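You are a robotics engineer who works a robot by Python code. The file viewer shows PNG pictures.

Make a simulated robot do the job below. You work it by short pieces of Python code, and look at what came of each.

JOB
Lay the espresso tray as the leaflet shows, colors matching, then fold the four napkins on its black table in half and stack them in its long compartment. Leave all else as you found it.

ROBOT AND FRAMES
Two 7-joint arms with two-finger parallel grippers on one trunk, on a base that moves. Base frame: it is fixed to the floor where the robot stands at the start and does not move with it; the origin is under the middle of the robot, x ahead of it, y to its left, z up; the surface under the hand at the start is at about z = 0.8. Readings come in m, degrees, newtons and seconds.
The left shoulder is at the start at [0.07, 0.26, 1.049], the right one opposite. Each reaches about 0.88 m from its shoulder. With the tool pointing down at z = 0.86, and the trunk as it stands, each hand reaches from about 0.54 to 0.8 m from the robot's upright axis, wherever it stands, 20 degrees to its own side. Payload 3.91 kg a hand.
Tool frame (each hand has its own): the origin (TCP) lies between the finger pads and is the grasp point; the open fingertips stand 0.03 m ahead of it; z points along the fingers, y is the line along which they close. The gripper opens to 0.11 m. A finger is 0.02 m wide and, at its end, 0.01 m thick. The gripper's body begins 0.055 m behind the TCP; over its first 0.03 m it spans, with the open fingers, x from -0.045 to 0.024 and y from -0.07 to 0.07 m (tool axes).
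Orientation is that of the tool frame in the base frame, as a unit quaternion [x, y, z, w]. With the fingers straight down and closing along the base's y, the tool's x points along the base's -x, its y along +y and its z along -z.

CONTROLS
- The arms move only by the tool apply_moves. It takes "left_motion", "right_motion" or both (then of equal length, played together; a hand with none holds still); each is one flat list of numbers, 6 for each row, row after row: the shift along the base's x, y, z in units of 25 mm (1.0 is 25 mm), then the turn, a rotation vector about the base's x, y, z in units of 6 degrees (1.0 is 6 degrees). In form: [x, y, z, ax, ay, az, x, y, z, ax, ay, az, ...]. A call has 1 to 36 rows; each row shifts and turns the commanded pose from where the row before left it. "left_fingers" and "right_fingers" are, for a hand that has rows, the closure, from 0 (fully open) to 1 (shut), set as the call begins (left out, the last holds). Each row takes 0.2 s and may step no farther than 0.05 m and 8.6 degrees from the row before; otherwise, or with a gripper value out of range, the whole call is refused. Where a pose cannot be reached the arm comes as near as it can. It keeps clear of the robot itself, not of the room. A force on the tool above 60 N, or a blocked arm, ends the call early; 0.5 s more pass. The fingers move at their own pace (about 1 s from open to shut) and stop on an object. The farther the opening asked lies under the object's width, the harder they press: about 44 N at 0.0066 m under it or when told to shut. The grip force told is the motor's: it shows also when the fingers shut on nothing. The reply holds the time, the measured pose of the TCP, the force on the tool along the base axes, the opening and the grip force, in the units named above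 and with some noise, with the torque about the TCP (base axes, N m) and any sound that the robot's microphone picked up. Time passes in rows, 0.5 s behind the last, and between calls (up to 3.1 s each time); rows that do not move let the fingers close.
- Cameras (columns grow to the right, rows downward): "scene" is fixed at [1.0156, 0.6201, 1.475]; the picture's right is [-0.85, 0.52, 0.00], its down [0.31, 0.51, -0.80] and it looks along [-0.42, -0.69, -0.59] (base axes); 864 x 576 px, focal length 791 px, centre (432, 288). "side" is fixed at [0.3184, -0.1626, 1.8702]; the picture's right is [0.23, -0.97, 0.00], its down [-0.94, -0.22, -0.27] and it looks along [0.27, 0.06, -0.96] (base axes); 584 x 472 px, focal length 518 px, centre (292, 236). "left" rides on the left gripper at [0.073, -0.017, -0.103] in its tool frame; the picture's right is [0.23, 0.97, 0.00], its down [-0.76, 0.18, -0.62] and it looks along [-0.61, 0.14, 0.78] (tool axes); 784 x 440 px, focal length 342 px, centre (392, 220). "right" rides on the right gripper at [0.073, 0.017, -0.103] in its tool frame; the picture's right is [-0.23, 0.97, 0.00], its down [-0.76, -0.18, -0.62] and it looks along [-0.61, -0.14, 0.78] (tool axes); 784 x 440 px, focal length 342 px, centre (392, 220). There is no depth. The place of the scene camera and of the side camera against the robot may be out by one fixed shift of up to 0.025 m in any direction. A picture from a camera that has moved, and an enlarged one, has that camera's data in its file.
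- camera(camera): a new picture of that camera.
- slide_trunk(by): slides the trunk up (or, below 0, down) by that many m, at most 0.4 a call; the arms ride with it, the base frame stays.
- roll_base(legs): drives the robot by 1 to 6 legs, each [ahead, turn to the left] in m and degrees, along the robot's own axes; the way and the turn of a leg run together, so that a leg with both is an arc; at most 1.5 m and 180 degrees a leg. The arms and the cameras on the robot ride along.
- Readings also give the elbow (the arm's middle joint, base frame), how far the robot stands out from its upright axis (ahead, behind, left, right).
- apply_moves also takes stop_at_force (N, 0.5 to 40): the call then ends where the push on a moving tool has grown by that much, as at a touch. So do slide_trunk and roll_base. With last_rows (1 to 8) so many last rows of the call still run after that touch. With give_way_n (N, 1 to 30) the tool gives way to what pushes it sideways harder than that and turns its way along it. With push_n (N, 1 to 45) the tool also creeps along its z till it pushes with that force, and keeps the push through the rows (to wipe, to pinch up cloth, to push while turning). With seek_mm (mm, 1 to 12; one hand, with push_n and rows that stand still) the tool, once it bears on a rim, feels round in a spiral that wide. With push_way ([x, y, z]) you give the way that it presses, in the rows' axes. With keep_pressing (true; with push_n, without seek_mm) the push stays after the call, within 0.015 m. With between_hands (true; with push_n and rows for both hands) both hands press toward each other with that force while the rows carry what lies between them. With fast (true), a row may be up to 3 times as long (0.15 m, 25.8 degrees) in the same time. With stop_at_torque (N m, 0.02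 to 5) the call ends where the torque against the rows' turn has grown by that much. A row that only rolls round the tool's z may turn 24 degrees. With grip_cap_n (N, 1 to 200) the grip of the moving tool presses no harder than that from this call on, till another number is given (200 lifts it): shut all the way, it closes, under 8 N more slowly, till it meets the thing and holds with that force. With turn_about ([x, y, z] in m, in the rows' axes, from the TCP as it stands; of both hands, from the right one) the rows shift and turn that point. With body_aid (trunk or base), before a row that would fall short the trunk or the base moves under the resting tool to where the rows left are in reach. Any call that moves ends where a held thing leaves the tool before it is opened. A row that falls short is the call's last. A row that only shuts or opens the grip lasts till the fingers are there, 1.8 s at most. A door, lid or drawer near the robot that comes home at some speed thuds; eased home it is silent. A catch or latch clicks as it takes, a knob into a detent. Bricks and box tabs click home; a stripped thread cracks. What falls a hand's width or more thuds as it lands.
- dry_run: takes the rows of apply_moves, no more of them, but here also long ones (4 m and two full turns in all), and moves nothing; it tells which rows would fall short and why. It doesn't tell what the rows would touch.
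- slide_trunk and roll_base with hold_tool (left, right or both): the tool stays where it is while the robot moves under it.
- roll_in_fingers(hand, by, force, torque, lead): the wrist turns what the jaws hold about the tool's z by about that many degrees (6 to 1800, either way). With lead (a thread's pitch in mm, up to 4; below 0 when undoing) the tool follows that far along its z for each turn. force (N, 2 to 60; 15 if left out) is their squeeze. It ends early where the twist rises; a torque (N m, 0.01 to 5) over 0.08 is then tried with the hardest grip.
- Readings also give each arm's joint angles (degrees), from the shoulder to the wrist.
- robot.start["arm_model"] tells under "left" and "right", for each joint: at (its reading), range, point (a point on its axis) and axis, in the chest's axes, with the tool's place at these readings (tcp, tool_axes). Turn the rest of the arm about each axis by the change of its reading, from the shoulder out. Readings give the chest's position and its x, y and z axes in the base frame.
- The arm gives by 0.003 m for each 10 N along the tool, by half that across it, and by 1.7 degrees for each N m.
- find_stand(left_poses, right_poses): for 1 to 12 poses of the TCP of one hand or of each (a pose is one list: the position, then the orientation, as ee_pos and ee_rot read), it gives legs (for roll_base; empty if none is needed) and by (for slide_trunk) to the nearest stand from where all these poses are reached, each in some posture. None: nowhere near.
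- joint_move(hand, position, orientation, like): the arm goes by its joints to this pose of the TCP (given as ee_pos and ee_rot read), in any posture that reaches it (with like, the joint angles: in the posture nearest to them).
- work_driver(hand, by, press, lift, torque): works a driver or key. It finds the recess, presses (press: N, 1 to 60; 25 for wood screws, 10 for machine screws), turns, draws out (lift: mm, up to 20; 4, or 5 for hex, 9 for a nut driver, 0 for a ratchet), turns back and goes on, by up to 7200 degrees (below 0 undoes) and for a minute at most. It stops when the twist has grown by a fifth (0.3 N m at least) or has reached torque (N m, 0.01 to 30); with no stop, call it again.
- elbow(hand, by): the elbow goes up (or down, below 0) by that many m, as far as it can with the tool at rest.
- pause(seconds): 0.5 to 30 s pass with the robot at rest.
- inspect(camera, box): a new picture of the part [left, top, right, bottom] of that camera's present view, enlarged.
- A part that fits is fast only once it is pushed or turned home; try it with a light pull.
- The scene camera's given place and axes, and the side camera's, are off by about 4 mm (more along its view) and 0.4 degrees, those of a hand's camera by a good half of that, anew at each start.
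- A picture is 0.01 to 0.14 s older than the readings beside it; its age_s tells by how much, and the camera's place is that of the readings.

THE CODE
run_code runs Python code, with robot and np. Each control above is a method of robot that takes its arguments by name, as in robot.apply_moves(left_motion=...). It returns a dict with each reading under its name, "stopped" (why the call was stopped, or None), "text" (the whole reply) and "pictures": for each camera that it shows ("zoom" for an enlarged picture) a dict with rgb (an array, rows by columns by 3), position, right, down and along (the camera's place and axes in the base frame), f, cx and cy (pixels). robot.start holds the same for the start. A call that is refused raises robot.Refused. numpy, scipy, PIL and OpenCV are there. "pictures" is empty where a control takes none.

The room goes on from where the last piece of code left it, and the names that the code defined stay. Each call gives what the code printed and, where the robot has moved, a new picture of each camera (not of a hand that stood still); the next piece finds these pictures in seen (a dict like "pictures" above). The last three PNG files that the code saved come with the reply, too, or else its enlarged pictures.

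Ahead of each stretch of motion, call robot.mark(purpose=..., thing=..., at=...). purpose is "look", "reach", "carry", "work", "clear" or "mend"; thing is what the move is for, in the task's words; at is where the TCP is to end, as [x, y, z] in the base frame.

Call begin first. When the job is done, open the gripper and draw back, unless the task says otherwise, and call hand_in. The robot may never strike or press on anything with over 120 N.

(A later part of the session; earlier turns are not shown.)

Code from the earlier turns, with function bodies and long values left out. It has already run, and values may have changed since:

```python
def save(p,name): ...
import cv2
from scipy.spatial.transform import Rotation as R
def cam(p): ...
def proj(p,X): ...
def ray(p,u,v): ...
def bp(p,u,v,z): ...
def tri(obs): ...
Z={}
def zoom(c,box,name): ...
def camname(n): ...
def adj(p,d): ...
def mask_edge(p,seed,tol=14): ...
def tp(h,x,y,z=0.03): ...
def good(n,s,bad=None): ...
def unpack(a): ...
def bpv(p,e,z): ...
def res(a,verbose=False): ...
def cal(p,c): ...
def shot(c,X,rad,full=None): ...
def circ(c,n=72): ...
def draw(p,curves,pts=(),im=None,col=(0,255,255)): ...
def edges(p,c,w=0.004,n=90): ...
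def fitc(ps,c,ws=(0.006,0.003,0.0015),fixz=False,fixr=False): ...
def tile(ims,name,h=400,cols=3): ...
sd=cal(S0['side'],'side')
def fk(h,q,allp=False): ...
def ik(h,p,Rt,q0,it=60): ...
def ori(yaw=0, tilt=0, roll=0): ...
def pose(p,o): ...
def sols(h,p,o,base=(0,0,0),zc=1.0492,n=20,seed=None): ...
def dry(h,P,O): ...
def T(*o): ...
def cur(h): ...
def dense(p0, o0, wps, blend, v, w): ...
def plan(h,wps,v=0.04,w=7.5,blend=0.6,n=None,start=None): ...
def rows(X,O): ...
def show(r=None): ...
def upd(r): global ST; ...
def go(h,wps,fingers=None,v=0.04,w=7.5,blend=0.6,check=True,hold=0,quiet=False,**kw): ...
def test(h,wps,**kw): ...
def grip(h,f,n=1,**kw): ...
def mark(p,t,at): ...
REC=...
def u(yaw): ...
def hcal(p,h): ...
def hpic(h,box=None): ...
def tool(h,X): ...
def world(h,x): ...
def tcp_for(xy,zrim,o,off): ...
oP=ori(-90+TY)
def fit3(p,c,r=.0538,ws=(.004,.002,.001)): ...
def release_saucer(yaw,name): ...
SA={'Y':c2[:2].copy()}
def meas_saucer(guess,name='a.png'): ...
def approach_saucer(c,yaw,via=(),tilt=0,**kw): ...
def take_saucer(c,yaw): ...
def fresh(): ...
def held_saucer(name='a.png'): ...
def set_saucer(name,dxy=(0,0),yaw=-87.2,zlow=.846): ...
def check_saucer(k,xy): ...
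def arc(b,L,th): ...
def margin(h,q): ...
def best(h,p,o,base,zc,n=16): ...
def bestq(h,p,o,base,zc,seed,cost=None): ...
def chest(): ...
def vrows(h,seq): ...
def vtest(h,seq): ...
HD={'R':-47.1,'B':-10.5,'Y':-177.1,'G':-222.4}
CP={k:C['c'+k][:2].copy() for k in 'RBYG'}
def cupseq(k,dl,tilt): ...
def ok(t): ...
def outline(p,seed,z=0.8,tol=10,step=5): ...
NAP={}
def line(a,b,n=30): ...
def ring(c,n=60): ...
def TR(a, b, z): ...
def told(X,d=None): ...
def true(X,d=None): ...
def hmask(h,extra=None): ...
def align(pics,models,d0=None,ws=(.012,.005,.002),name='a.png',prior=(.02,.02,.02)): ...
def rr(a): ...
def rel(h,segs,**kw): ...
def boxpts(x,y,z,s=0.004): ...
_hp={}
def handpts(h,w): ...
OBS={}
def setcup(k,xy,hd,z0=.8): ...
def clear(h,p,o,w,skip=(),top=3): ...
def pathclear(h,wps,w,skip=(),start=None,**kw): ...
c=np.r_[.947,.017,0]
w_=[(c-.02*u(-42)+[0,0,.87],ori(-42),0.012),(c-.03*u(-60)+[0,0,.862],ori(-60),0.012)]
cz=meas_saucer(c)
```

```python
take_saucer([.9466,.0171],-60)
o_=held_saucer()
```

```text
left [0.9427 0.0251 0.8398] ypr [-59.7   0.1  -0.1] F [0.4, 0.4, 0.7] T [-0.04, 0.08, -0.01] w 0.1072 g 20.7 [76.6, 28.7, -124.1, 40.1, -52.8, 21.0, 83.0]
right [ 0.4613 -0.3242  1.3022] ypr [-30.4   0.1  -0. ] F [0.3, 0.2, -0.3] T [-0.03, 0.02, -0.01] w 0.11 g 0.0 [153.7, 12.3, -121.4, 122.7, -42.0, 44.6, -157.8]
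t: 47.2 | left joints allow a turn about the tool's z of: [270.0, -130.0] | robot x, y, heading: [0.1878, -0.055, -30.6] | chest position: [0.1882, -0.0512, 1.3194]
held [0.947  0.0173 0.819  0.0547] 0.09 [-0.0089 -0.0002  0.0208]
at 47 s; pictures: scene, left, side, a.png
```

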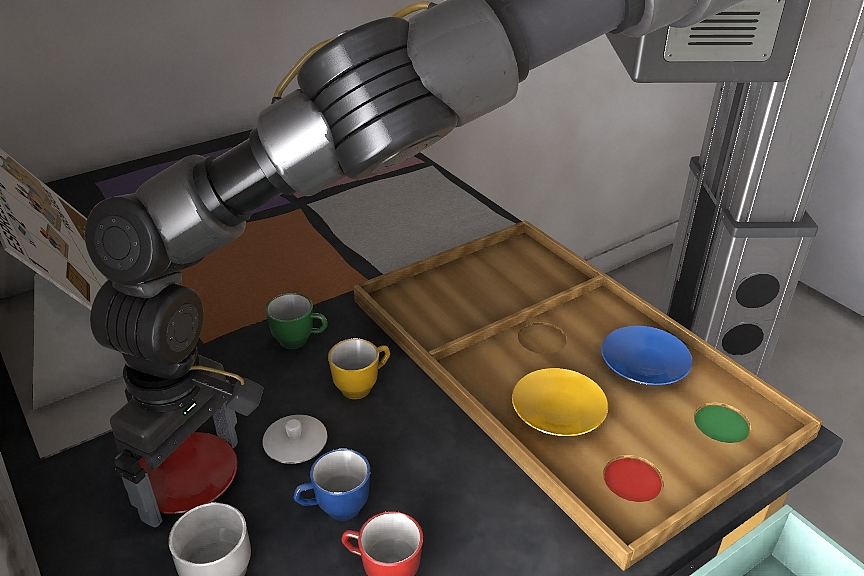

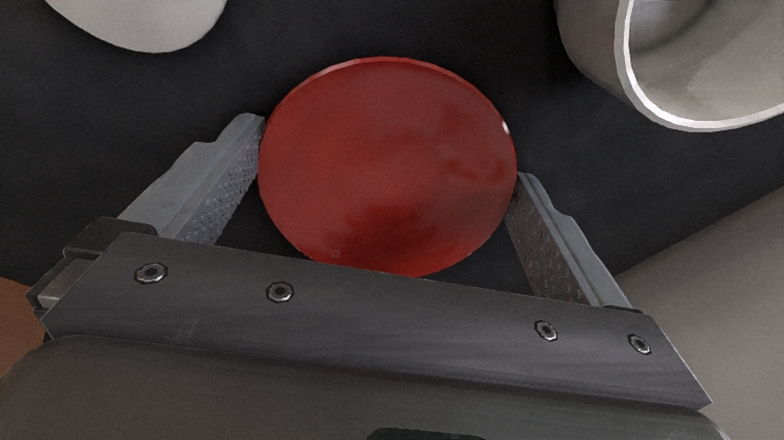

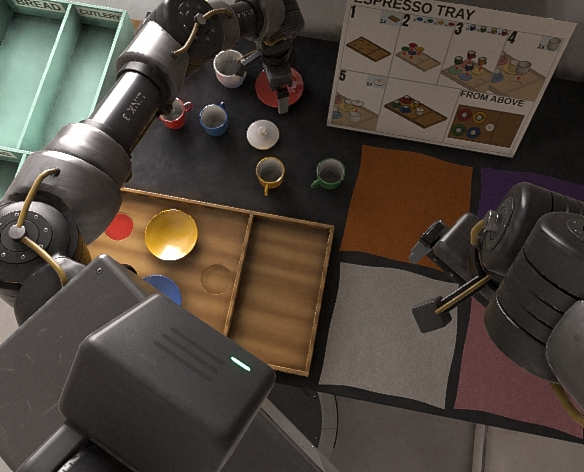

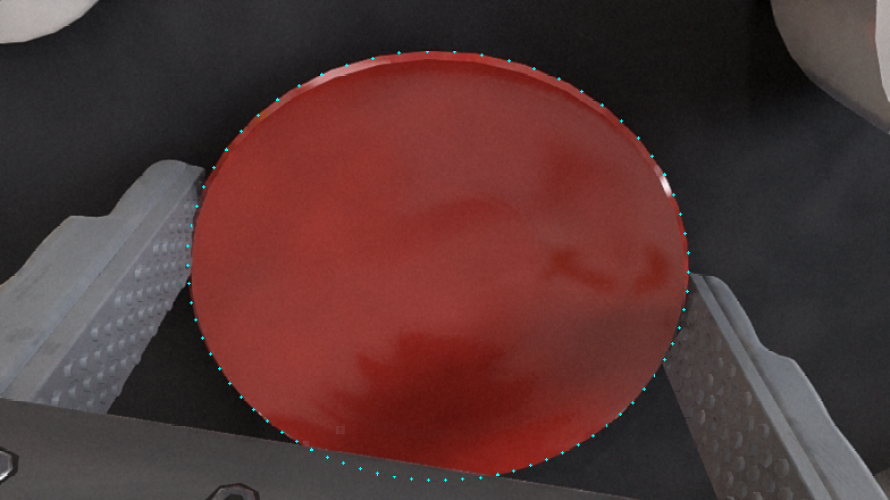

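```python
off=np.array([-.009,0,.0198])
DR=np.array([-.0035,.001,0])
pl=tcp_for(told([*REC['R'],0])[:2],.829,oP,off)
mark('carry','red saucer',pl)
P,Q=cur('left')
w_=[(P+[-0.004,0,.085],Q,0.025),([.70,.19,.925],ori(-75)),(pl+[0.005,0,.045],oP),(pl+[0,0,.011],oP,0.015)]
print(pathclear('left',w_,.108))
go('left',w_,v=0.04)
def over_recess(k,others):
    o_=held_saucer(None if 0 else 'b.png');c2=world('left',o_);P=cur('left')[0]
    ps=shot('scene',true(c2),0.08);t=true(c2);c3,e=fitc([ps],[t[0],t[1],P[2]-.0198,.0549],ws=(.006,.003,.001),fixz=True,fixr=True)
    print('scene says off by',c3[:2]-[.0008,.0005]-REC[k],e,'| told model says',t[:2]-REC[k])
    pf=hpic('left')
    tile([draw(pf,[told(circ(c)) for c in others]),draw(ps,[circ(c3)])],'a.png',h=576)
    return c3[:2]-[.0008,.0005]-REC[k]
err=over_recess('R',[[*SA['Y'],.8283,.055],[*REC['G'],.812,.031],[.4076,.1412,.8283,.055]])
```

```text
[('wF', 11.9), ('lid', 25.2), ('bowl', 36.9), ('cB', 37.9)]
left [0.5414 0.2787 0.8598] ypr [-87.1  -0.    0.3] F [-0.2, 0.3, -1.2] T [-0.04, -0.05, 0.0] w 0.1072 g 20.2 [57.8, 90.5, -126.5, 131.7, -27.3, -38.3, 50.8]
right [ 0.4615 -0.3241  1.3022] ypr [-30.4   0.1  -0. ] F [0.1, 0.4, -0.2] T [-0.06, -0.01, -0.02] w 0.11 g 0.1 [153.7, 12.3, -121.4, 122.7, -42.0, 44.6, -157.8]
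t: 51.6 | left joints allow a turn about the tool's z of: [220.0, -120.0] | robot x, y, heading: [0.1878, -0.055, -30.6] | chest position: [0.1883, -0.0512, 1.3193]
held [0.5421 0.2701 0.839  0.0546] 0.17 [-0.0087  0.0001  0.0208]
scene says off by [-0.0031 -0.0008] 0.0003537779504934474 | told model says [0.0007 0.0002]
at 52 s; pictures: scene, left, side, b.png, a.png
```

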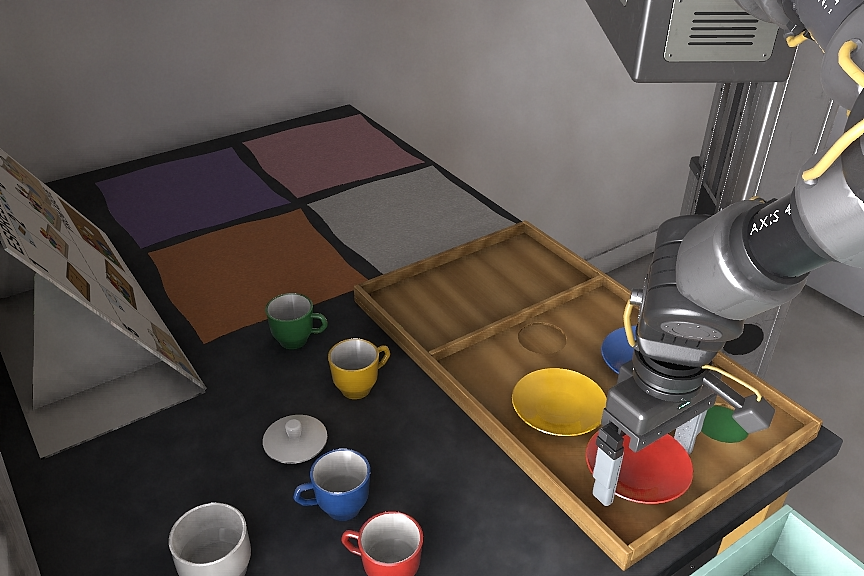

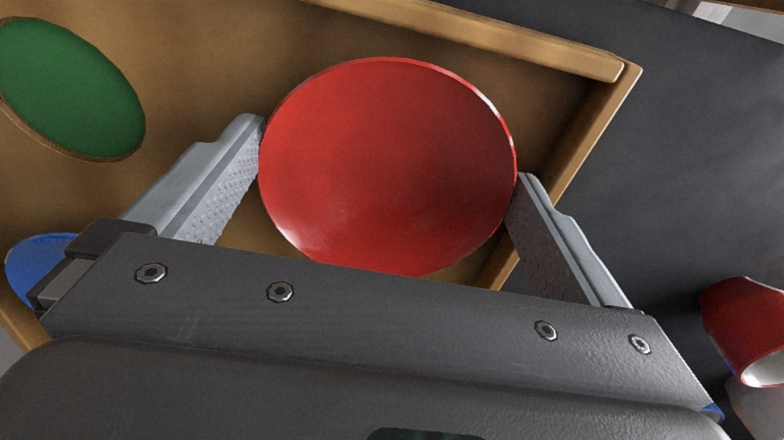

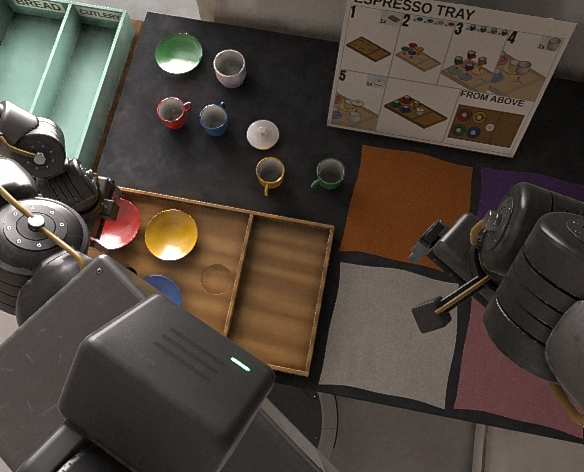

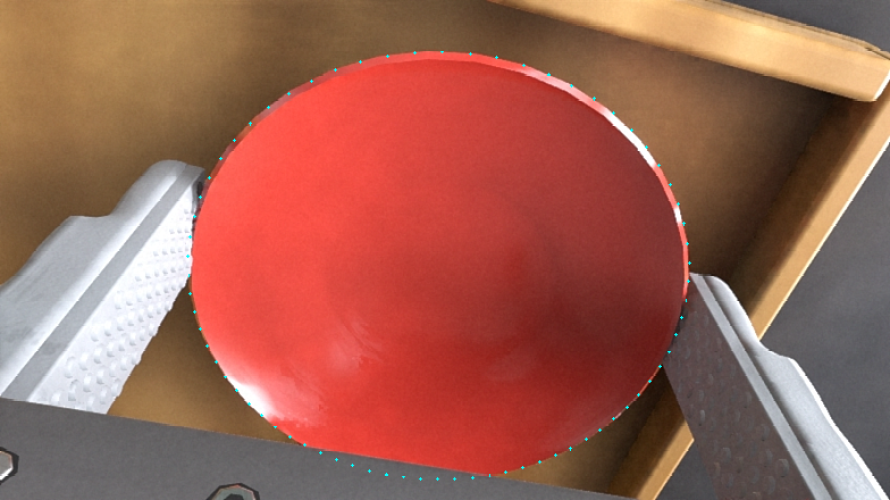

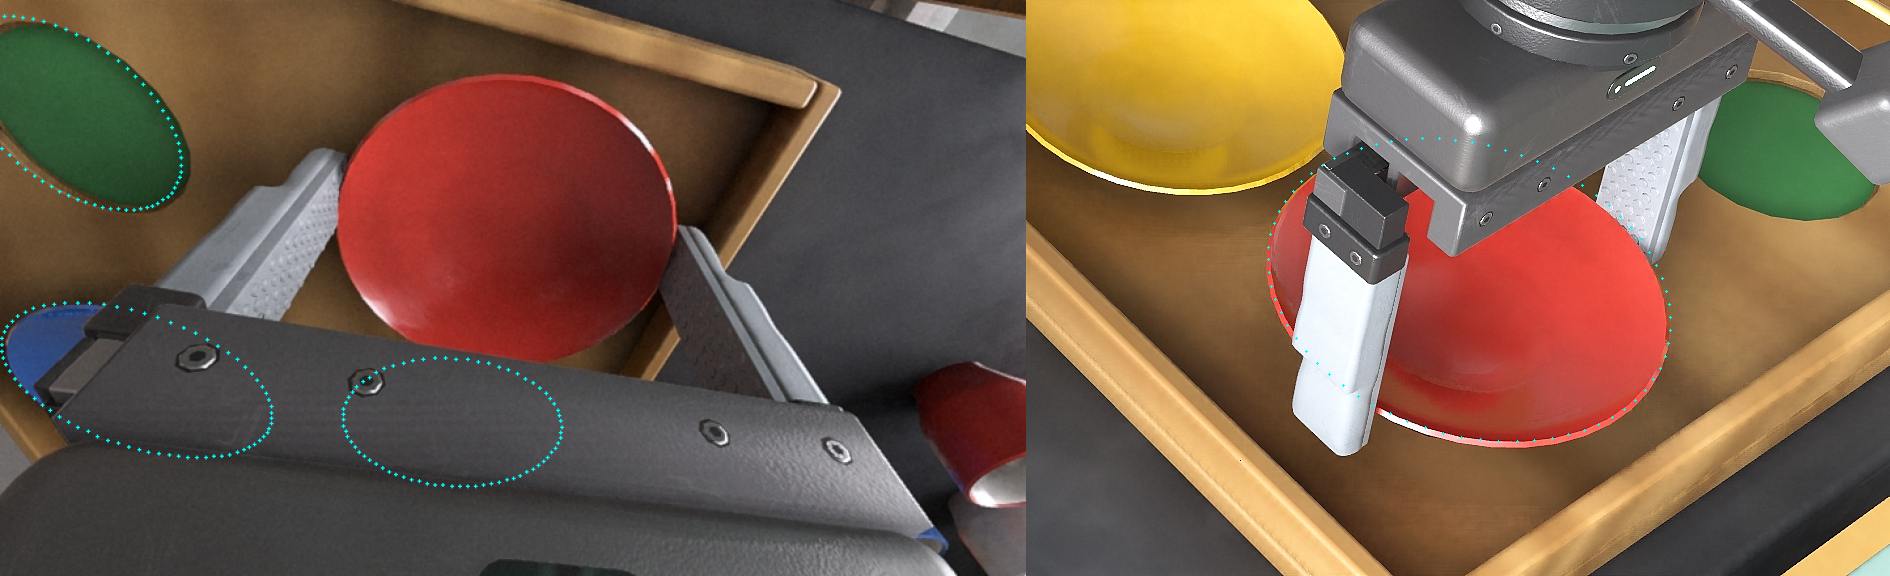

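```python
P=cur('left')[0]
p=hpic('left',[0,0,200,190])
cg,e=fitc([p],[*told([*REC['G'],0])[:2]+[.002,0],.812,.031],ws=(.0015,.001),fixz=True,fixr=True);print('green recess told-true',cg[:2]-REC['G'],e)
ps=shot('scene',[*REC['R'],.84],0.08)
c3,e=fitc([ps],[.544,.270,P[2]-.0198,.0549],ws=(.001,.0007),fixz=True,fixr=True);print(c3[:2]-[.0008,.0005]-REC['R'],e)
tile([draw(p,[circ(cg)]),draw(ps,[circ(c3)])],'a.png',h=576)
```

```text
green recess told-true [-0.0006  0.0004] 8.062006784640557e-05
[-0.0013  0.0003] 0.00018255795570036593
at 52 s; pictures: a.png
```

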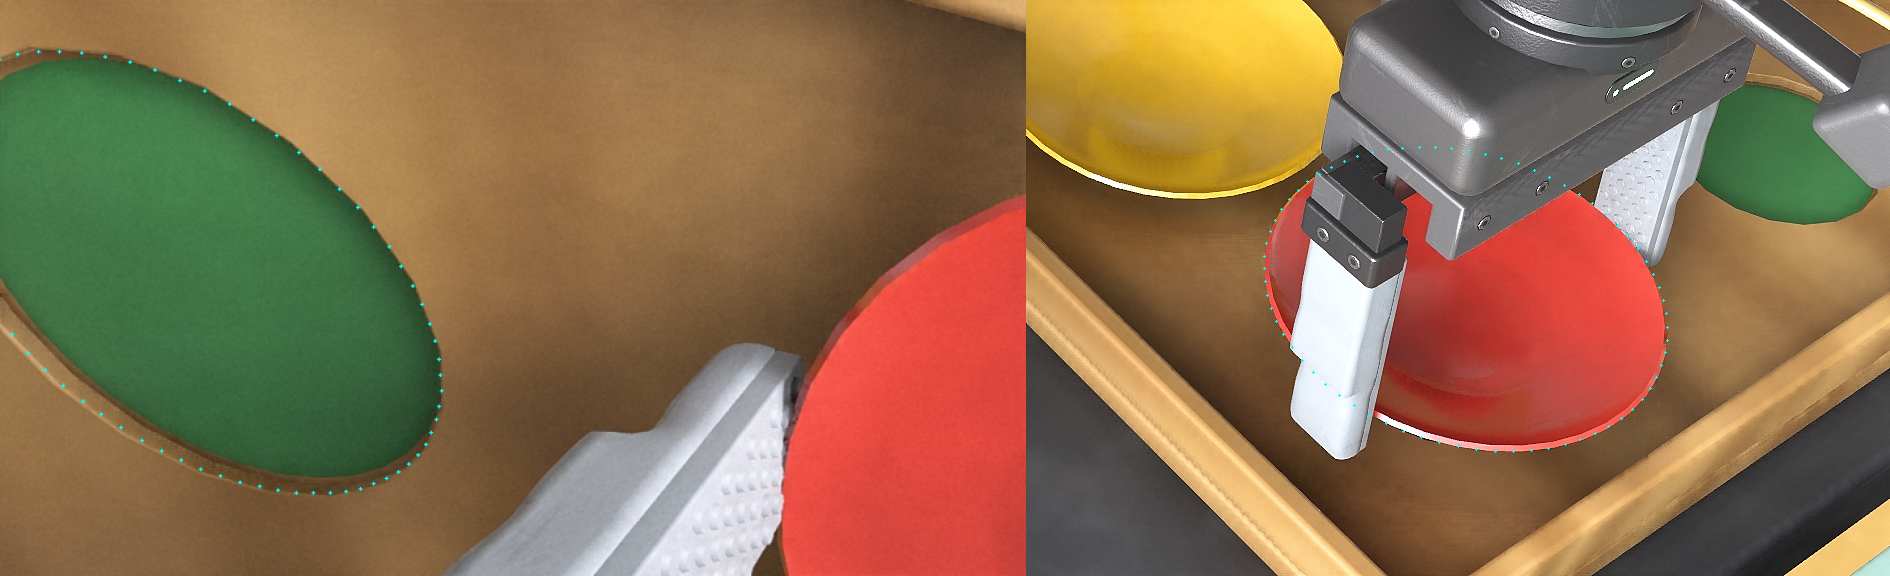

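```python
def set_saucer(name,dxy=(0,0),yaw=-87.2,zlow=.846):
    P,Q=cur('left');o=ori(yaw)
    go('left',[([P[0]+dxy[0],P[1]+dxy[1],.854],o,0.004),([P[0]+dxy[0],P[1]+dxy[1],zlow],o,0.003)],blend=0,stop_at_force=3)
    if cur('left')[0][2]>.852: raise RuntimeError('touched high')
    P=release_saucer(yaw,name)
    go('left',[(P-0.012*u(yaw),o,0.008),(P-0.02*u(yaw)+[0,0,.03],o,0.02)],blend=0.4,quiet=True)
set_saucer('red saucer',(.0017,-.0005))
c2,c3=check_saucer('R',REC['R']);SA['R']=c3[:2]-[.0008,.0005]
OBS['sR']=('c',*SA['R'],.055,.83)
for yaw in(30,15,0,-15,-30,-45,-60,-75,-90):
    c=told([.981,.266,0])
    print(yaw,[[(float(a),b) for a,b in clear('left',c-d*u(yaw)+[0,0,z],ori(yaw),.11,skip=['sG'],top=2)] for d,z in((.05,.88),(.032,.862),(.026,.84),(.009,.84))])
```

```text
STOPPED stopped in row 5 (left hand): the force on the tool changed by as much as was asked; the commanded pose now lies on the row's line, as far along as the tool got
left [0.5432 0.2785 0.8502] ypr [-87.2  -0.1  -0.1] F [-0.2, 0.4, -0.9] T [-0.05, -0.03, 0.01] w 0.1072 g 20.1 [56.9, 88.9, -126.8, 130.0, -25.8, -37.6, 50.3]
right [ 0.4616 -0.3238  1.3022] ypr [-30.4   0.1  -0. ] F [0.0, 0.3, -0.1] T [-0.04, -0.01, -0.01] w 0.11 g 0.0 [153.7, 12.3, -121.4, 122.7, -42.0, 44.6, -157.8]
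t: 53.2 | left joints allow a turn about the tool's z of: [220.0, -120.0] | robot x, y, heading: [0.1878, -0.0551, -30.6] | chest position: [0.1884, -0.0509, 1.3192] | stopped in row 5 (left hand): the force on the tool changed by as much as was asked; the commanded pose now lies on the row's line, as far along as the tool got
left [0.5431 0.278  0.8501] ypr [-87.2  -0.1  -0.1] F [-0.3, 0.4, 0.2] T [-0.06, -0.04, 0.0] w 0.11 g 0.1 [56.9, 88.8, -126.7, 130.0, -25.8, -37.6, 50.4]
right [ 0.4613 -0.324   1.3023] ypr [-30.4   0.1  -0. ] F [0.0, 0.4, -0.1] T [-0.06, -0.02, -0.01] w 0.11 g 0.0 [153.7, 12.3, -121.4, 122.7, -42.0, 44.6, -157.8]
t: 53.9 | left joints allow a turn about the tool's z of: [220.0, -120.0] | robot x, y, heading: [0.1878, -0.0551, -30.6] | chest position: [0.1881, -0.0511, 1.3193]
[0.5434 0.2683 0.8285 0.055 ] 0.00011025345415308085
scene [0.5458 0.2686 0.8295 0.0549] 9.340322060025566e-05 [ 0.0009 -0.0003]
30 [[(11.3, 'bowl'), (72.2, 'cR')], [(18.6, 'bowl'), (73.8, 'crate')], [(23.4, 'bowl'), (68.2, 'crate')], [(38.1, 'bowl'), (59.9, 'crate')]]
15 [[(22.2, 'bowl'), (70.3, 'crate')], [(17.9, 'bowl'), (62.5, 'crate')], [(19.6, 'bowl'), (57.7, 'crate')], [(27.4, 'bowl'), (53.6, 'crate')]]
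0 [[(34.8, 'bowl'), (57.8, 'crate')], [(26.6, 'bowl'), (55.0, 'crate')], [(26.5, 'bowl'), (51.3, 'crate')], [(26.5, 'bowl'), (51.6, 'crate')]]
-15 [[(45.1, 'crate'), (50.5, 'bowl')], [(36.3, 'bowl'), (47.3, 'crate')], [(33.6, 'bowl'), (44.5, 'crate')], [(28.7, 'bowl'), (49.2, 'crate')]]
-30 [[(37.7, 'crate'), (50.7, 'cR')], [(44.7, 'crate'), (52.4, 'bowl')], [(43.1, 'crate'), (46.1, 'bowl')], [(36.0, 'bowl'), (51.8, 'crate')]]
-45 [[(36.1, 'crate'), (52.3, 'cR')], [(47.2, 'crate'), (55.9, 'cR')], [(47.0, 'crate'), (51.6, 'bowl')], [(43.3, 'bowl'), (59.3, 'crate')]]
-60 [[(40.3, 'crate'), (64.4, 'cR')], [(54.7, 'crate'), (61.1, 'cR')], [(56.2, 'crate'), (61.5, 'cR')], [(50.5, 'bowl'), (65.0, 'cR')]]
-75 [[(50.0, 'crate'), (76.7, 'cR')], [(66.5, 'crate'), (69.2, 'cR')], [(68.3, 'cR'), (69.9, 'crate')], [(63.3, 'bowl'), (67.7, 'cR')]]
-90 [[(62.7, 'crate'), (94.2, 'cR')], [(79.9, 'crate'), (81.1, 'cR')], [(76.4, 'cR'), (84.7, 'crate')], [(70.4, 'cR'), (71.8, 'bowl')]]
at 55 s; pictures: scene, left, side, a.png
```

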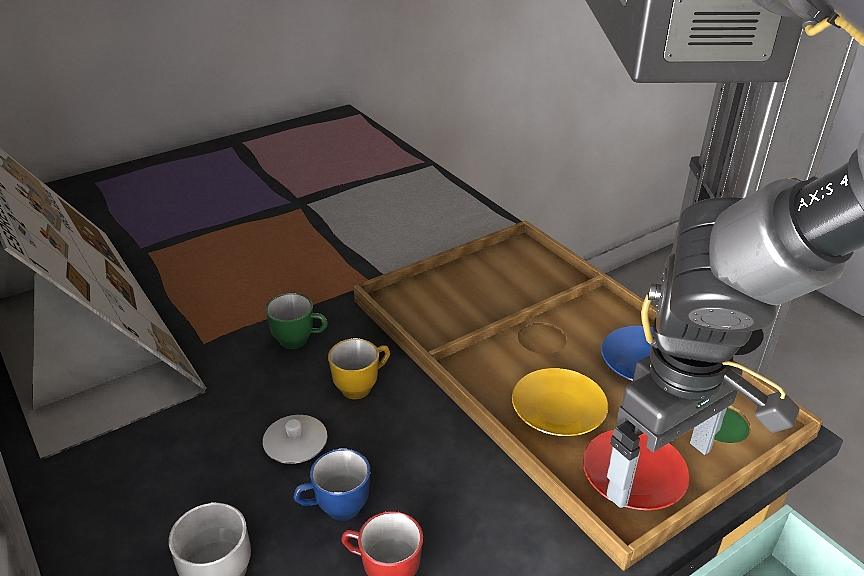

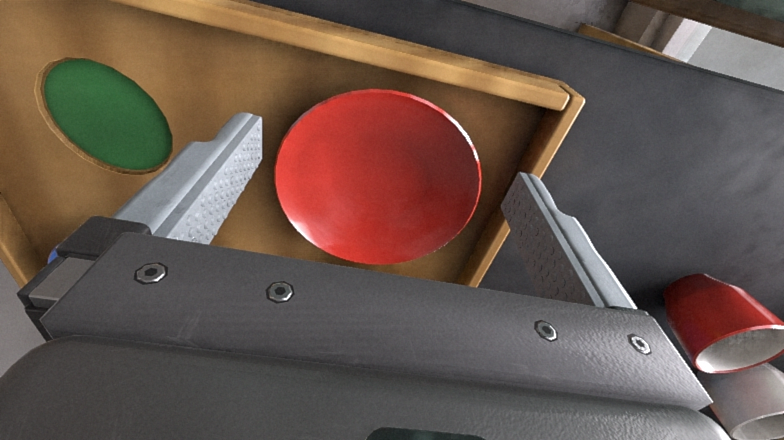

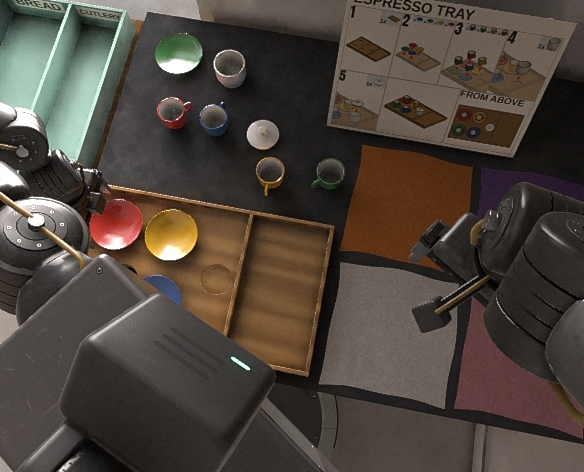

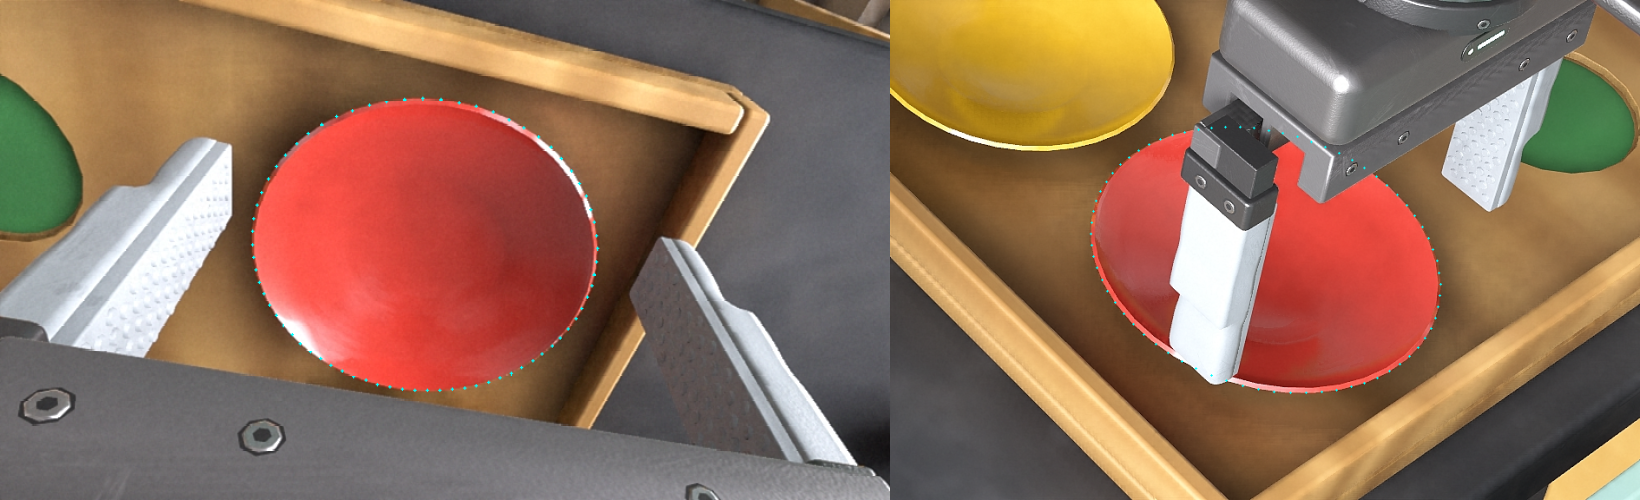

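```python
DR=np.array([-.002,.0005,0])
cG=told([.981,.266,0]);yaw=-55
pre=cG-0.032*u(yaw)+[0,0,.862]
w_=[([.62,.30,.915],ori(-82)),([.87,.305,.925],ori(-60)),(pre+[0,0,.018]-0.015*u(yaw),ori(yaw)),(pre,ori(yaw),0.02)]
print(pathclear('left',w_,.11))
test('left',w_+[(cG-.009*u(yaw)+[0,0,.84],None),(cG-.012*u(yaw)+[0,0,.925],None)])
mark('reach','green saucer',cG-0.009*u(yaw)+[0,0,.84])
go('left',w_,v=0.045)
cz=meas_saucer(cG)
```

```text
[('sG', 11.8), ('sR', 20.7), ('wF', 26.0), ('cR', 29.3)]
17 every row is in reach
left [0.9607 0.2922 0.8619] ypr [-54.9  -0.2  -0.2] F [-0.4, 0.2, 0.1] T [-0.02, -0.06, 0.0] w 0.11 g 0.1 [69.0, 45.3, -118.6, 18.3, -57.1, 34.0, 52.8]
right [ 0.4615 -0.3244  1.3021] ypr [-30.4   0.1  -0. ] F [0.3, 0.1, 0.1] T [-0.03, 0.02, 0.0] w 0.11 g 0.1 [153.7, 12.3, -121.4, 122.8, -42.0, 44.5, -157.7]
t: 58.7 | left joints allow a turn about the tool's z of: [250.0, -120.0] | robot x, y, heading: [0.1878, -0.0551, -30.6] | chest position: [0.1884, -0.0514, 1.3199]
free z [0.9764 0.2657 0.8182 0.055 ] 0.13 fixed z [0.976  0.2661 0.8192 0.0547] 0.11 tool [-0.03   -0.0024  0.0428]
at 59 s; pictures: scene, left, side, a.png
```

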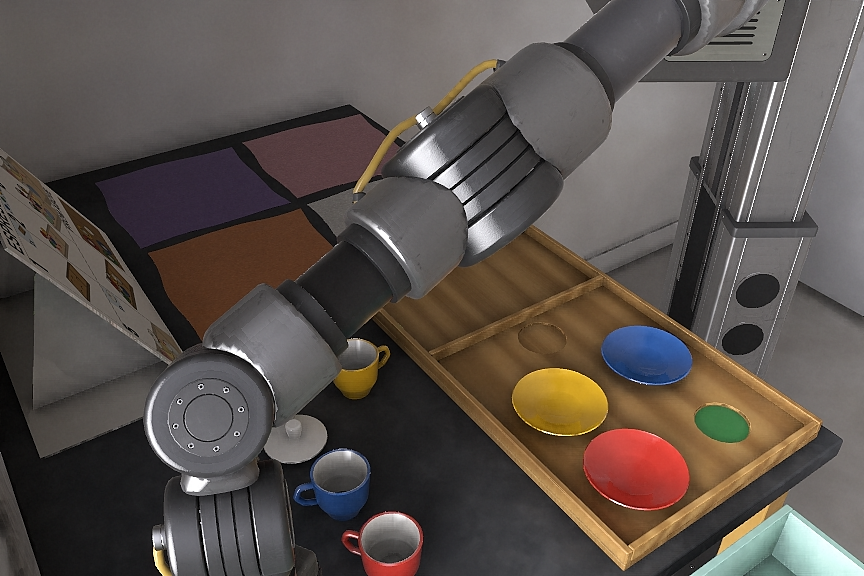

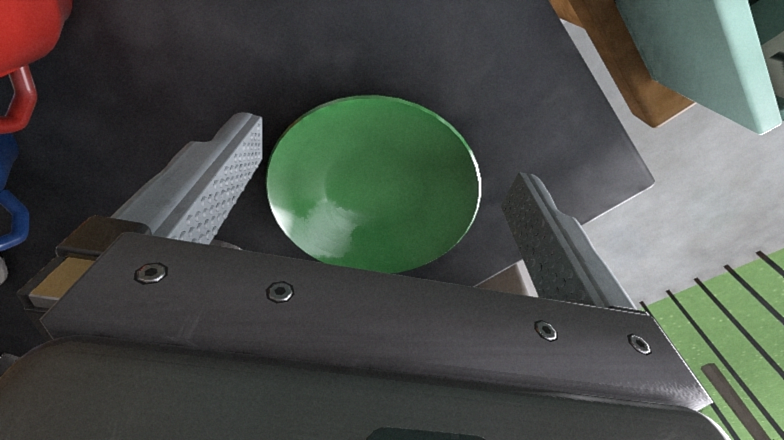

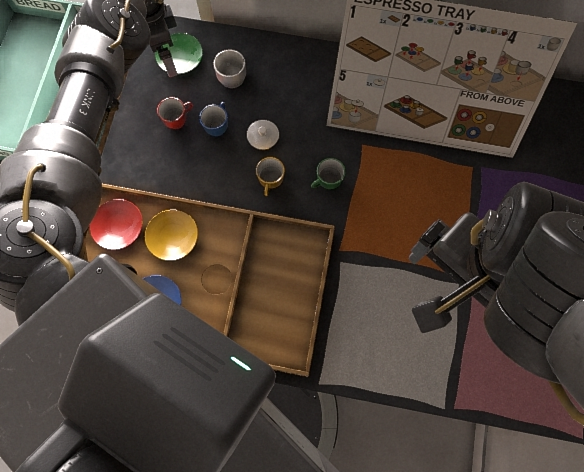

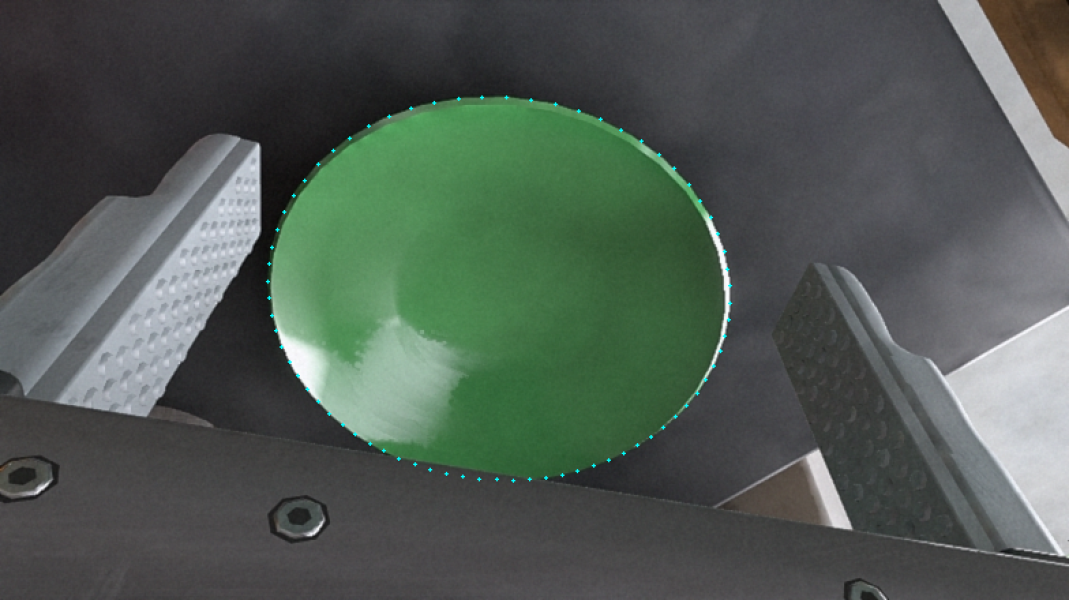

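```python
take_saucer([.9762,.2659],-55)
o_=held_saucer()
```

```text
left [0.9711 0.2738 0.8398] ypr [-54.9   0.1   0.2] F [0.5, -0.1, 1.7] T [-0.04, 0.06, 0.02] w 0.1075 g 20.1 [66.4, 40.1, -134.2, 14.7, -43.3, 45.8, 68.8]
right [ 0.4613 -0.3242  1.3022] ypr [-30.4   0.1  -0. ] F [0.3, 0.1, -0.1] T [-0.03, 0.03, 0.0] w 0.11 g 0.0 [153.7, 12.3, -121.4, 122.8, -42.0, 44.5, -157.7]
t: 61.0 | left joints allow a turn about the tool's z of: [250.0, -100.0] | robot x, y, heading: [0.1878, -0.0551, -30.6] | chest position: [0.1881, -0.0513, 1.3199]
held [0.9771 0.2661 0.819  0.0547] 0.13 [-0.0098  0.0005  0.0208]
at 61 s; pictures: scene, left, side, a.png
```

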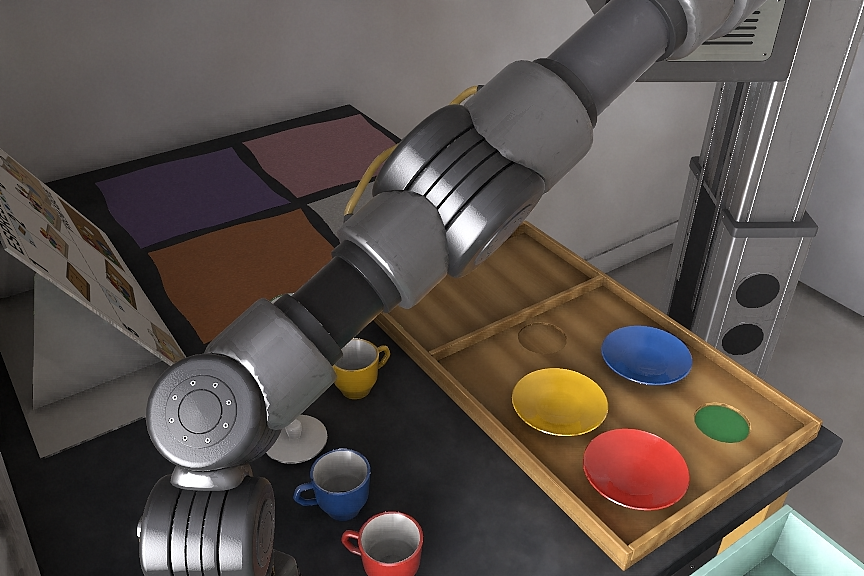

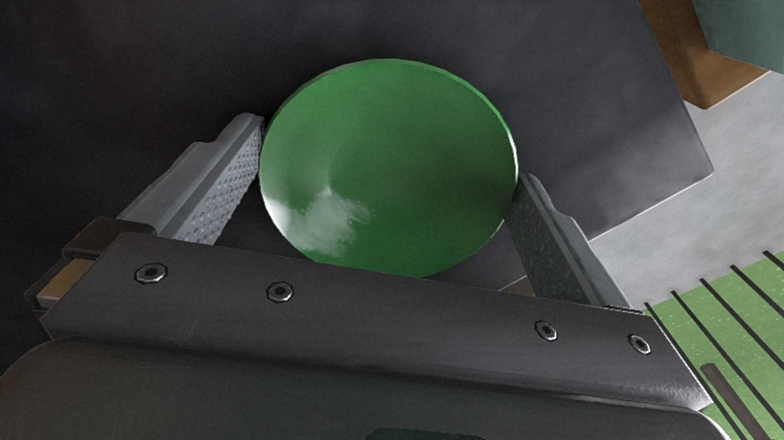

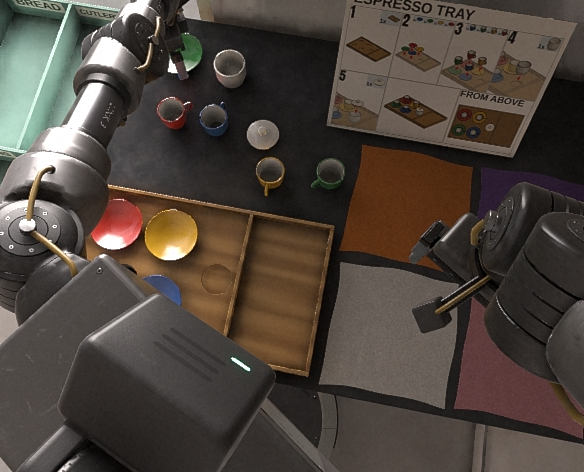

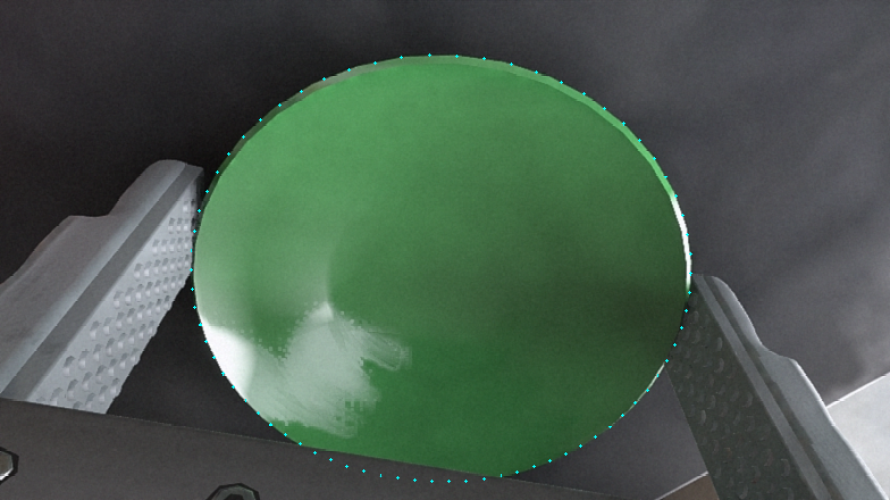

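```python
bB=(0.188,-0.0512,-30.6)
def cupseq(k,dl,tilt):
    y0=HD[k]+dl;y1=-87.2+dl
    a=np.r_[CP[k],.858];b=np.r_[REC[k],.872]
    return [(a+[0,0,.05],ori(y0,tilt)),(a,ori(y0,tilt)),(a+[0,0,.085],ori(y0,tilt)),((a+b)/2+[0,0,.08],ori((y0+y1)/2,tilt)),(b+[0,0,.06],ori(y1,tilt)),(b,ori(y1,tilt)),(b+[0,0,.05],ori(y1,tilt))]
def ok(t): return 'ok' if 'every row' in t else t[t.find('row'):t.find(';',t.find('short by'))][:100]
for L,th,zc in[(-.2,0,1.32),(-.19,0,1.32),(-.22,0,1.32),(-.18,8,1.32)]:
    b=arc(bB,L,th);sh=np.array(b[:2])+R.from_euler('z',b[2],degrees=True).apply([.07,.26,0])[:2]
    print(np.round(b,3),'shoulder',sh)
    pre=[([.63,.29,.925],ori(-70))]
    print('  sG',ok(vtest('left',[(p,o,b,zc) for p,o in pre+[([.41,.27,.895],oP),([.4,.271,.849],oP),([.4,.29,.88],oP)]])))
    for k,dl,t in[('R',0,0),('R',0,10),('B',0,15),('B',-15,20),('Y',30,0),('Y',-10,-15),('G',0,-20),('G',20,-25),('G',-30,-25),('G',-30,-15)]:
        print('  ',k,dl,t,ok(vtest('left',[(p,o,b,zc) for p,o in pre+[([.65,.1,.95],ori((HD[k]+dl-70)/2,t))]+cupseq(k,dl,t)])))
```

```text
[  0.016   0.051 -30.6  ] shoulder [0.2085 0.2388]
  sG ok
   R 0 0 ok
   R 0 10 ok
   B 0 15 ok
   B -15 20 ok
   Y 30 0 ok
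   Y -10 -15 ok
   G 0 -20 ok
   G 20 -25 ok
   G -30 -25 row 7, 9 (row 7: joint 3, 4 at its end (1 is at the shoulder); short by 0.067 m and 16.0 degrees
   G -30 -15 row 4, 7, 9 (row 4: joint 3 at its end (1 is at the shoulder); short by 0.011 m and 0.0 degrees
[  0.024   0.046 -30.6  ] shoulder [0.2171 0.2337]
  sG ok
   R 0 0 ok
   R 0 10 ok
   B 0 15 ok
   B -15 20 ok
   Y 30 0 ok
   Y -10 -15 ok
   G 0 -20 row 7 (row 7: joint 3, 4 at its end (1 is at the shoulder); short by 0.013 m and 3.0 degrees
   G 20 -25 ok
   G -30 -25 row 7, 8, 9 (row 7: joint 3, 4 at its end (1 is at the shoulder); short by 0.085 m and 21.0 degrees
   G -30 -15 row 7, 8, 9 (row 7: joint 3, 4 at its end (1 is at the shoulder); short by 0.075 m and 19.0 degrees
[ -0.001   0.061 -30.6  ] shoulder [0.1912 0.2489]
  sG ok
   R 0 0 row 4 (row 4: joint 3 at its end (1 is at the shoulder); short by 0.03 m and 0.0 degrees
   R 0 10 ok
   B 0 15 ok
   B -15 20 ok
   Y 30 0 ok
   Y -10 -15 ok
   G 0 -20 ok
   G 20 -25 ok
   G -30 -25 row 7 (row 7: joint 3, 4 at its end (1 is at the shoulder); short by 0.024 m and 6.0 degrees
   G -30 -15 row 3, 4, 5, 7, 9 (row 3: joint 3 at its end (1 is at the shoulder); short by 0.008 m and 2.0 degree
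[  0.027   0.029 -22.6  ] shoulder [0.1917 0.2425]
  sG ok
   R 0 0 row 4 (row 4: joint 3 at its end (1 is at the shoulder); short by 0.031 m and 0.0 degrees
   R 0 10 ok
   B 0 15 ok
   B -15 20 ok
   Y 30 0 ok
   Y -10 -15 ok
   G 0 -20 ok
   G 20 -25 ok
   G -30 -25 row 7, 9 (row 7: joint 3, 4 at its end (1 is at the shoulder); short by 0.033 m and 8.0 degrees
   G -30 -15 row 3, 4, 5, 7, 9 (row 3: joint 3 at its end (1 is at the shoulder); short by 0.005 m and 1.0 degree
at 61 s; pictures: scene, side
```

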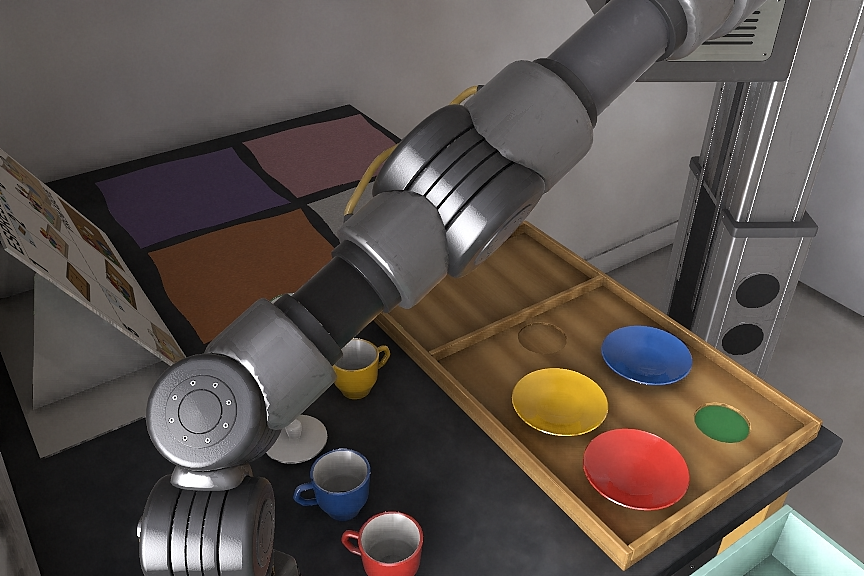

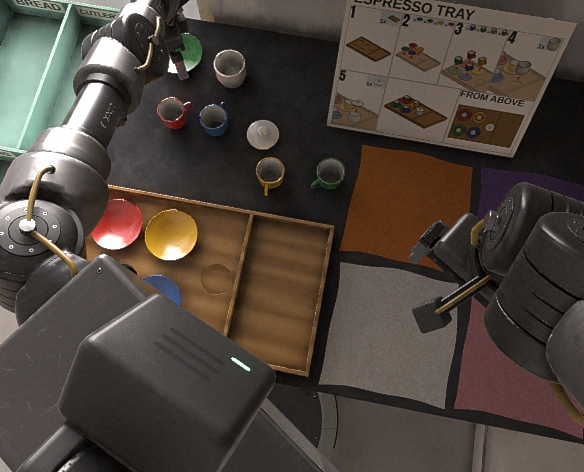

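```python
off=np.array([-.0095,0.0003,.0198])
mark('carry','green saucer',tcp_for(REC['G'],.829,oP,off))
P,Q=cur('left')
w_=[(P+[-0.008,0,.088],Q,0.025),([.80,.19,.928],ori(-72))]
print(pathclear('left',w_,.108,skip=['sG']))
go('left',w_,quiet=True)
r=upd(robot.roll_base(legs=[[-0.205,0.0]]));show()
del OBS['sG']
pl_=hpic('left');pr_=hpic('right')
TRAY=[line(TR(.155,-.26,.826),TR(.155,.26,.826),40),line(TR(-.155,-.26,.826),TR(-.155,.26,.826),40),line(TR(-.155,.26,.826),TR(.155,.26,.826)),line(TR(-.155,-.26,.826),TR(.155,-.26,.826))]
d2=align([(pr_,hmask('right'))],list(NAP.values()),name=None)
m=hmask('left');cv2.circle(m,(388,168),140,1,-1)
d1=align([(pl_,m)],TRAY+[ring([*SA['R'],.8283,.055]),ring([*SA['Y'],.8283,.055]),ring([*CP['R'],.856,.0295]),ring([*CP['B'],.856,.0295])],d0=d2,ws=(.005,.002))
```

```text
[('cR', 40.7), ('hR1', 46.8), ('hR0', 46.8), ('bowl', 47.1)]
left [0.6242 0.2911 0.9273] ypr [-72.    0.3   0.1] F [0.2, 0.2, -1.1] T [-0.02, 0.03, -0.01] w 0.1075 g 20.7 [83.8, 71.7, -108.9, 101.7, -66.2, -6.9, 77.2]
right [ 0.287  -0.2238  1.3017] ypr [-30.3   0.2  -0.1] F [0.2, -0.1, -0.3] T [0.0, 0.01, 0.0] w 0.11 g 0.1 [153.9, 12.4, -121.4, 122.6, -42.1, 44.8, -157.9]
t: 65.8 | robot x, y, heading: [0.0146, 0.0517, -30.7] | chest position: [0.0134, 0.0487, 1.3181]
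drift mm,mm,deg [-1.7  1.3] 0.06 n 258 med 0.6
drift mm,mm,deg [-1.5 -0.2] -0.19 n 24 med 0.13
at 66 s; pictures: scene, right, left, side, a.png
```

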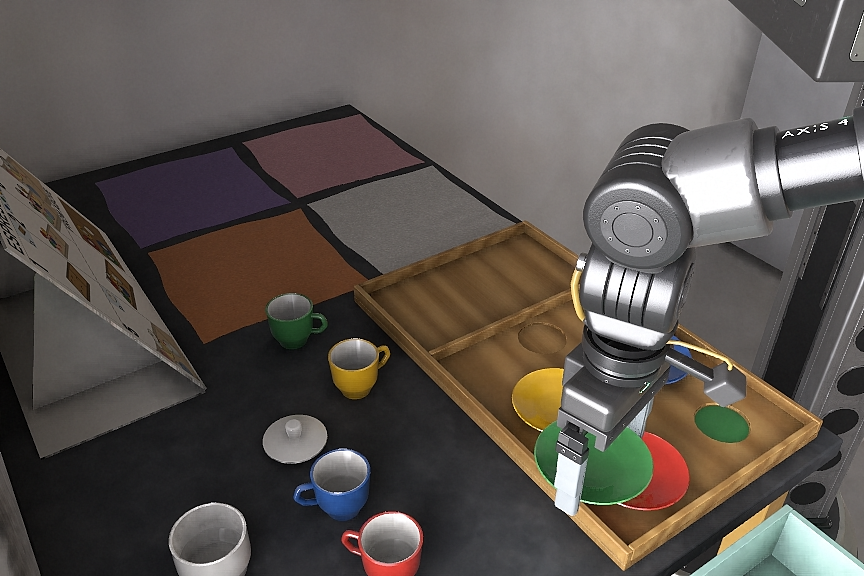

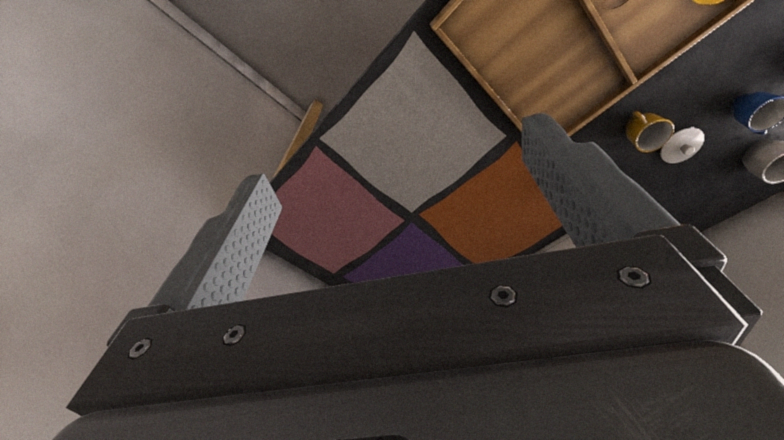

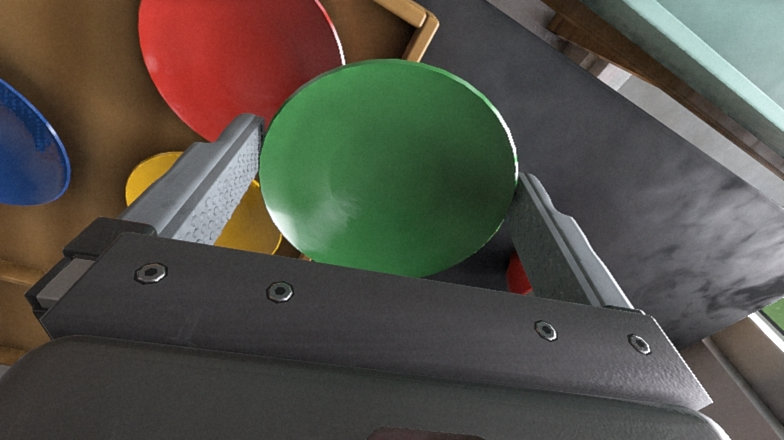

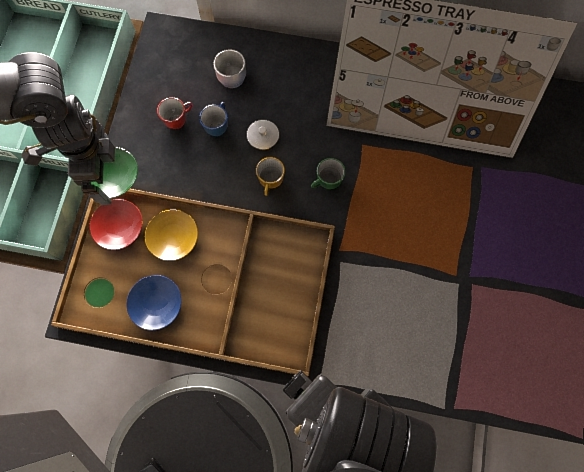

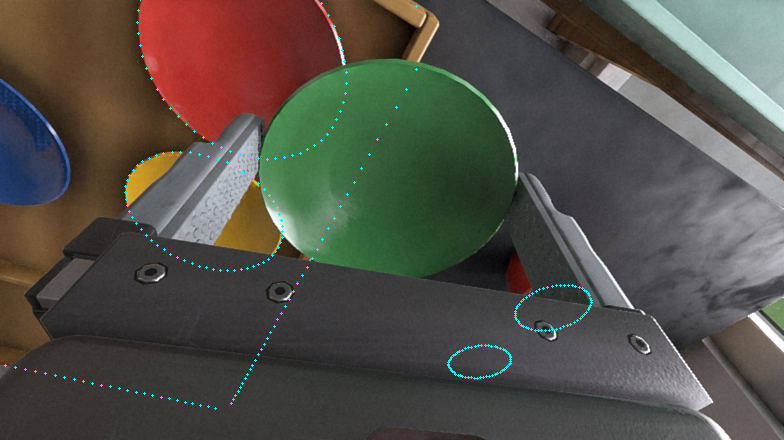

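```python
DR=np.array([-.001,0,0])
pl=tcp_for(told([*REC['G'],0])[:2],.829,oP,off)
w_=[(pl+[0.012,0,.045],oP),(pl+[0,0,.011],oP,0.015)]
print(pathclear('left',w_,.108))
go('left',w_,v=0.04)
P=cur('left')[0];o_=held_saucer('b.png');c2=world('left',o_)
p=hpic('left',[560,100,784,330])
cr,e=fitc([p],[*told([*SA['R'],0])[:2],.8283,.055],ws=(.003,.0012),fixz=True,fixr=True);print('red saucer told-true',cr[:2]-SA['R'],e,' -> err',c2[:2]-REC['G']-(cr[:2]-SA['R']))
ps=shot('scene',[*REC['G'],.84],0.08)
c3,e=fitc([ps],[*(true(c2)[:2]+[.0008,.0005]),P[2]-.0198,.0549],ws=(.0015,.0007),fixz=True,fixr=True);print(c3[:2]-[.0008,.0005]-REC['G'],e)
tile([draw(p,[circ(cr)]),draw(ps,[circ(c3)])],'a.png',h=576)
```

```text
[('wN', 10.7), ('sR', 24.3), ('wL', 42.8), ('wF', 59.5)]
left [0.3988 0.2714 0.8605] ypr [-87.2  -0.1  -0.1] F [0.2, -0.1, -0.9] T [0.01, 0.02, -0.01] w 0.1075 g 20.6 [63.5, 70.1, -117.5, 134.0, -52.4, -40.9, 85.0]
right [ 0.2857 -0.2231  1.3022] ypr [-30.3   0.1  -0. ] F [0.3, 0.0, -0.1] T [0.0, 0.04, -0.02] w 0.11 g 0.0 [153.9, 12.4, -121.4, 122.6, -42.1, 44.8, -157.9]
t: 68.1 | left joints allow a turn about the tool's z of: [250.0, -80.0] | robot x, y, heading: [0.0147, 0.0517, -30.7] | chest position: [0.012, 0.0493, 1.318]
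held [0.3995 0.2619 0.8397 0.0543] 0.24 [-0.0095  0.0003  0.0208]
red saucer told-true [-0.001  -0.0007] 0.0004267974220458354  -> err [-0.0002  0.001 ]
[0.0007 0.0005] 0.00010573077949479343
at 68 s; pictures: scene, left, side, b.png, a.png
```

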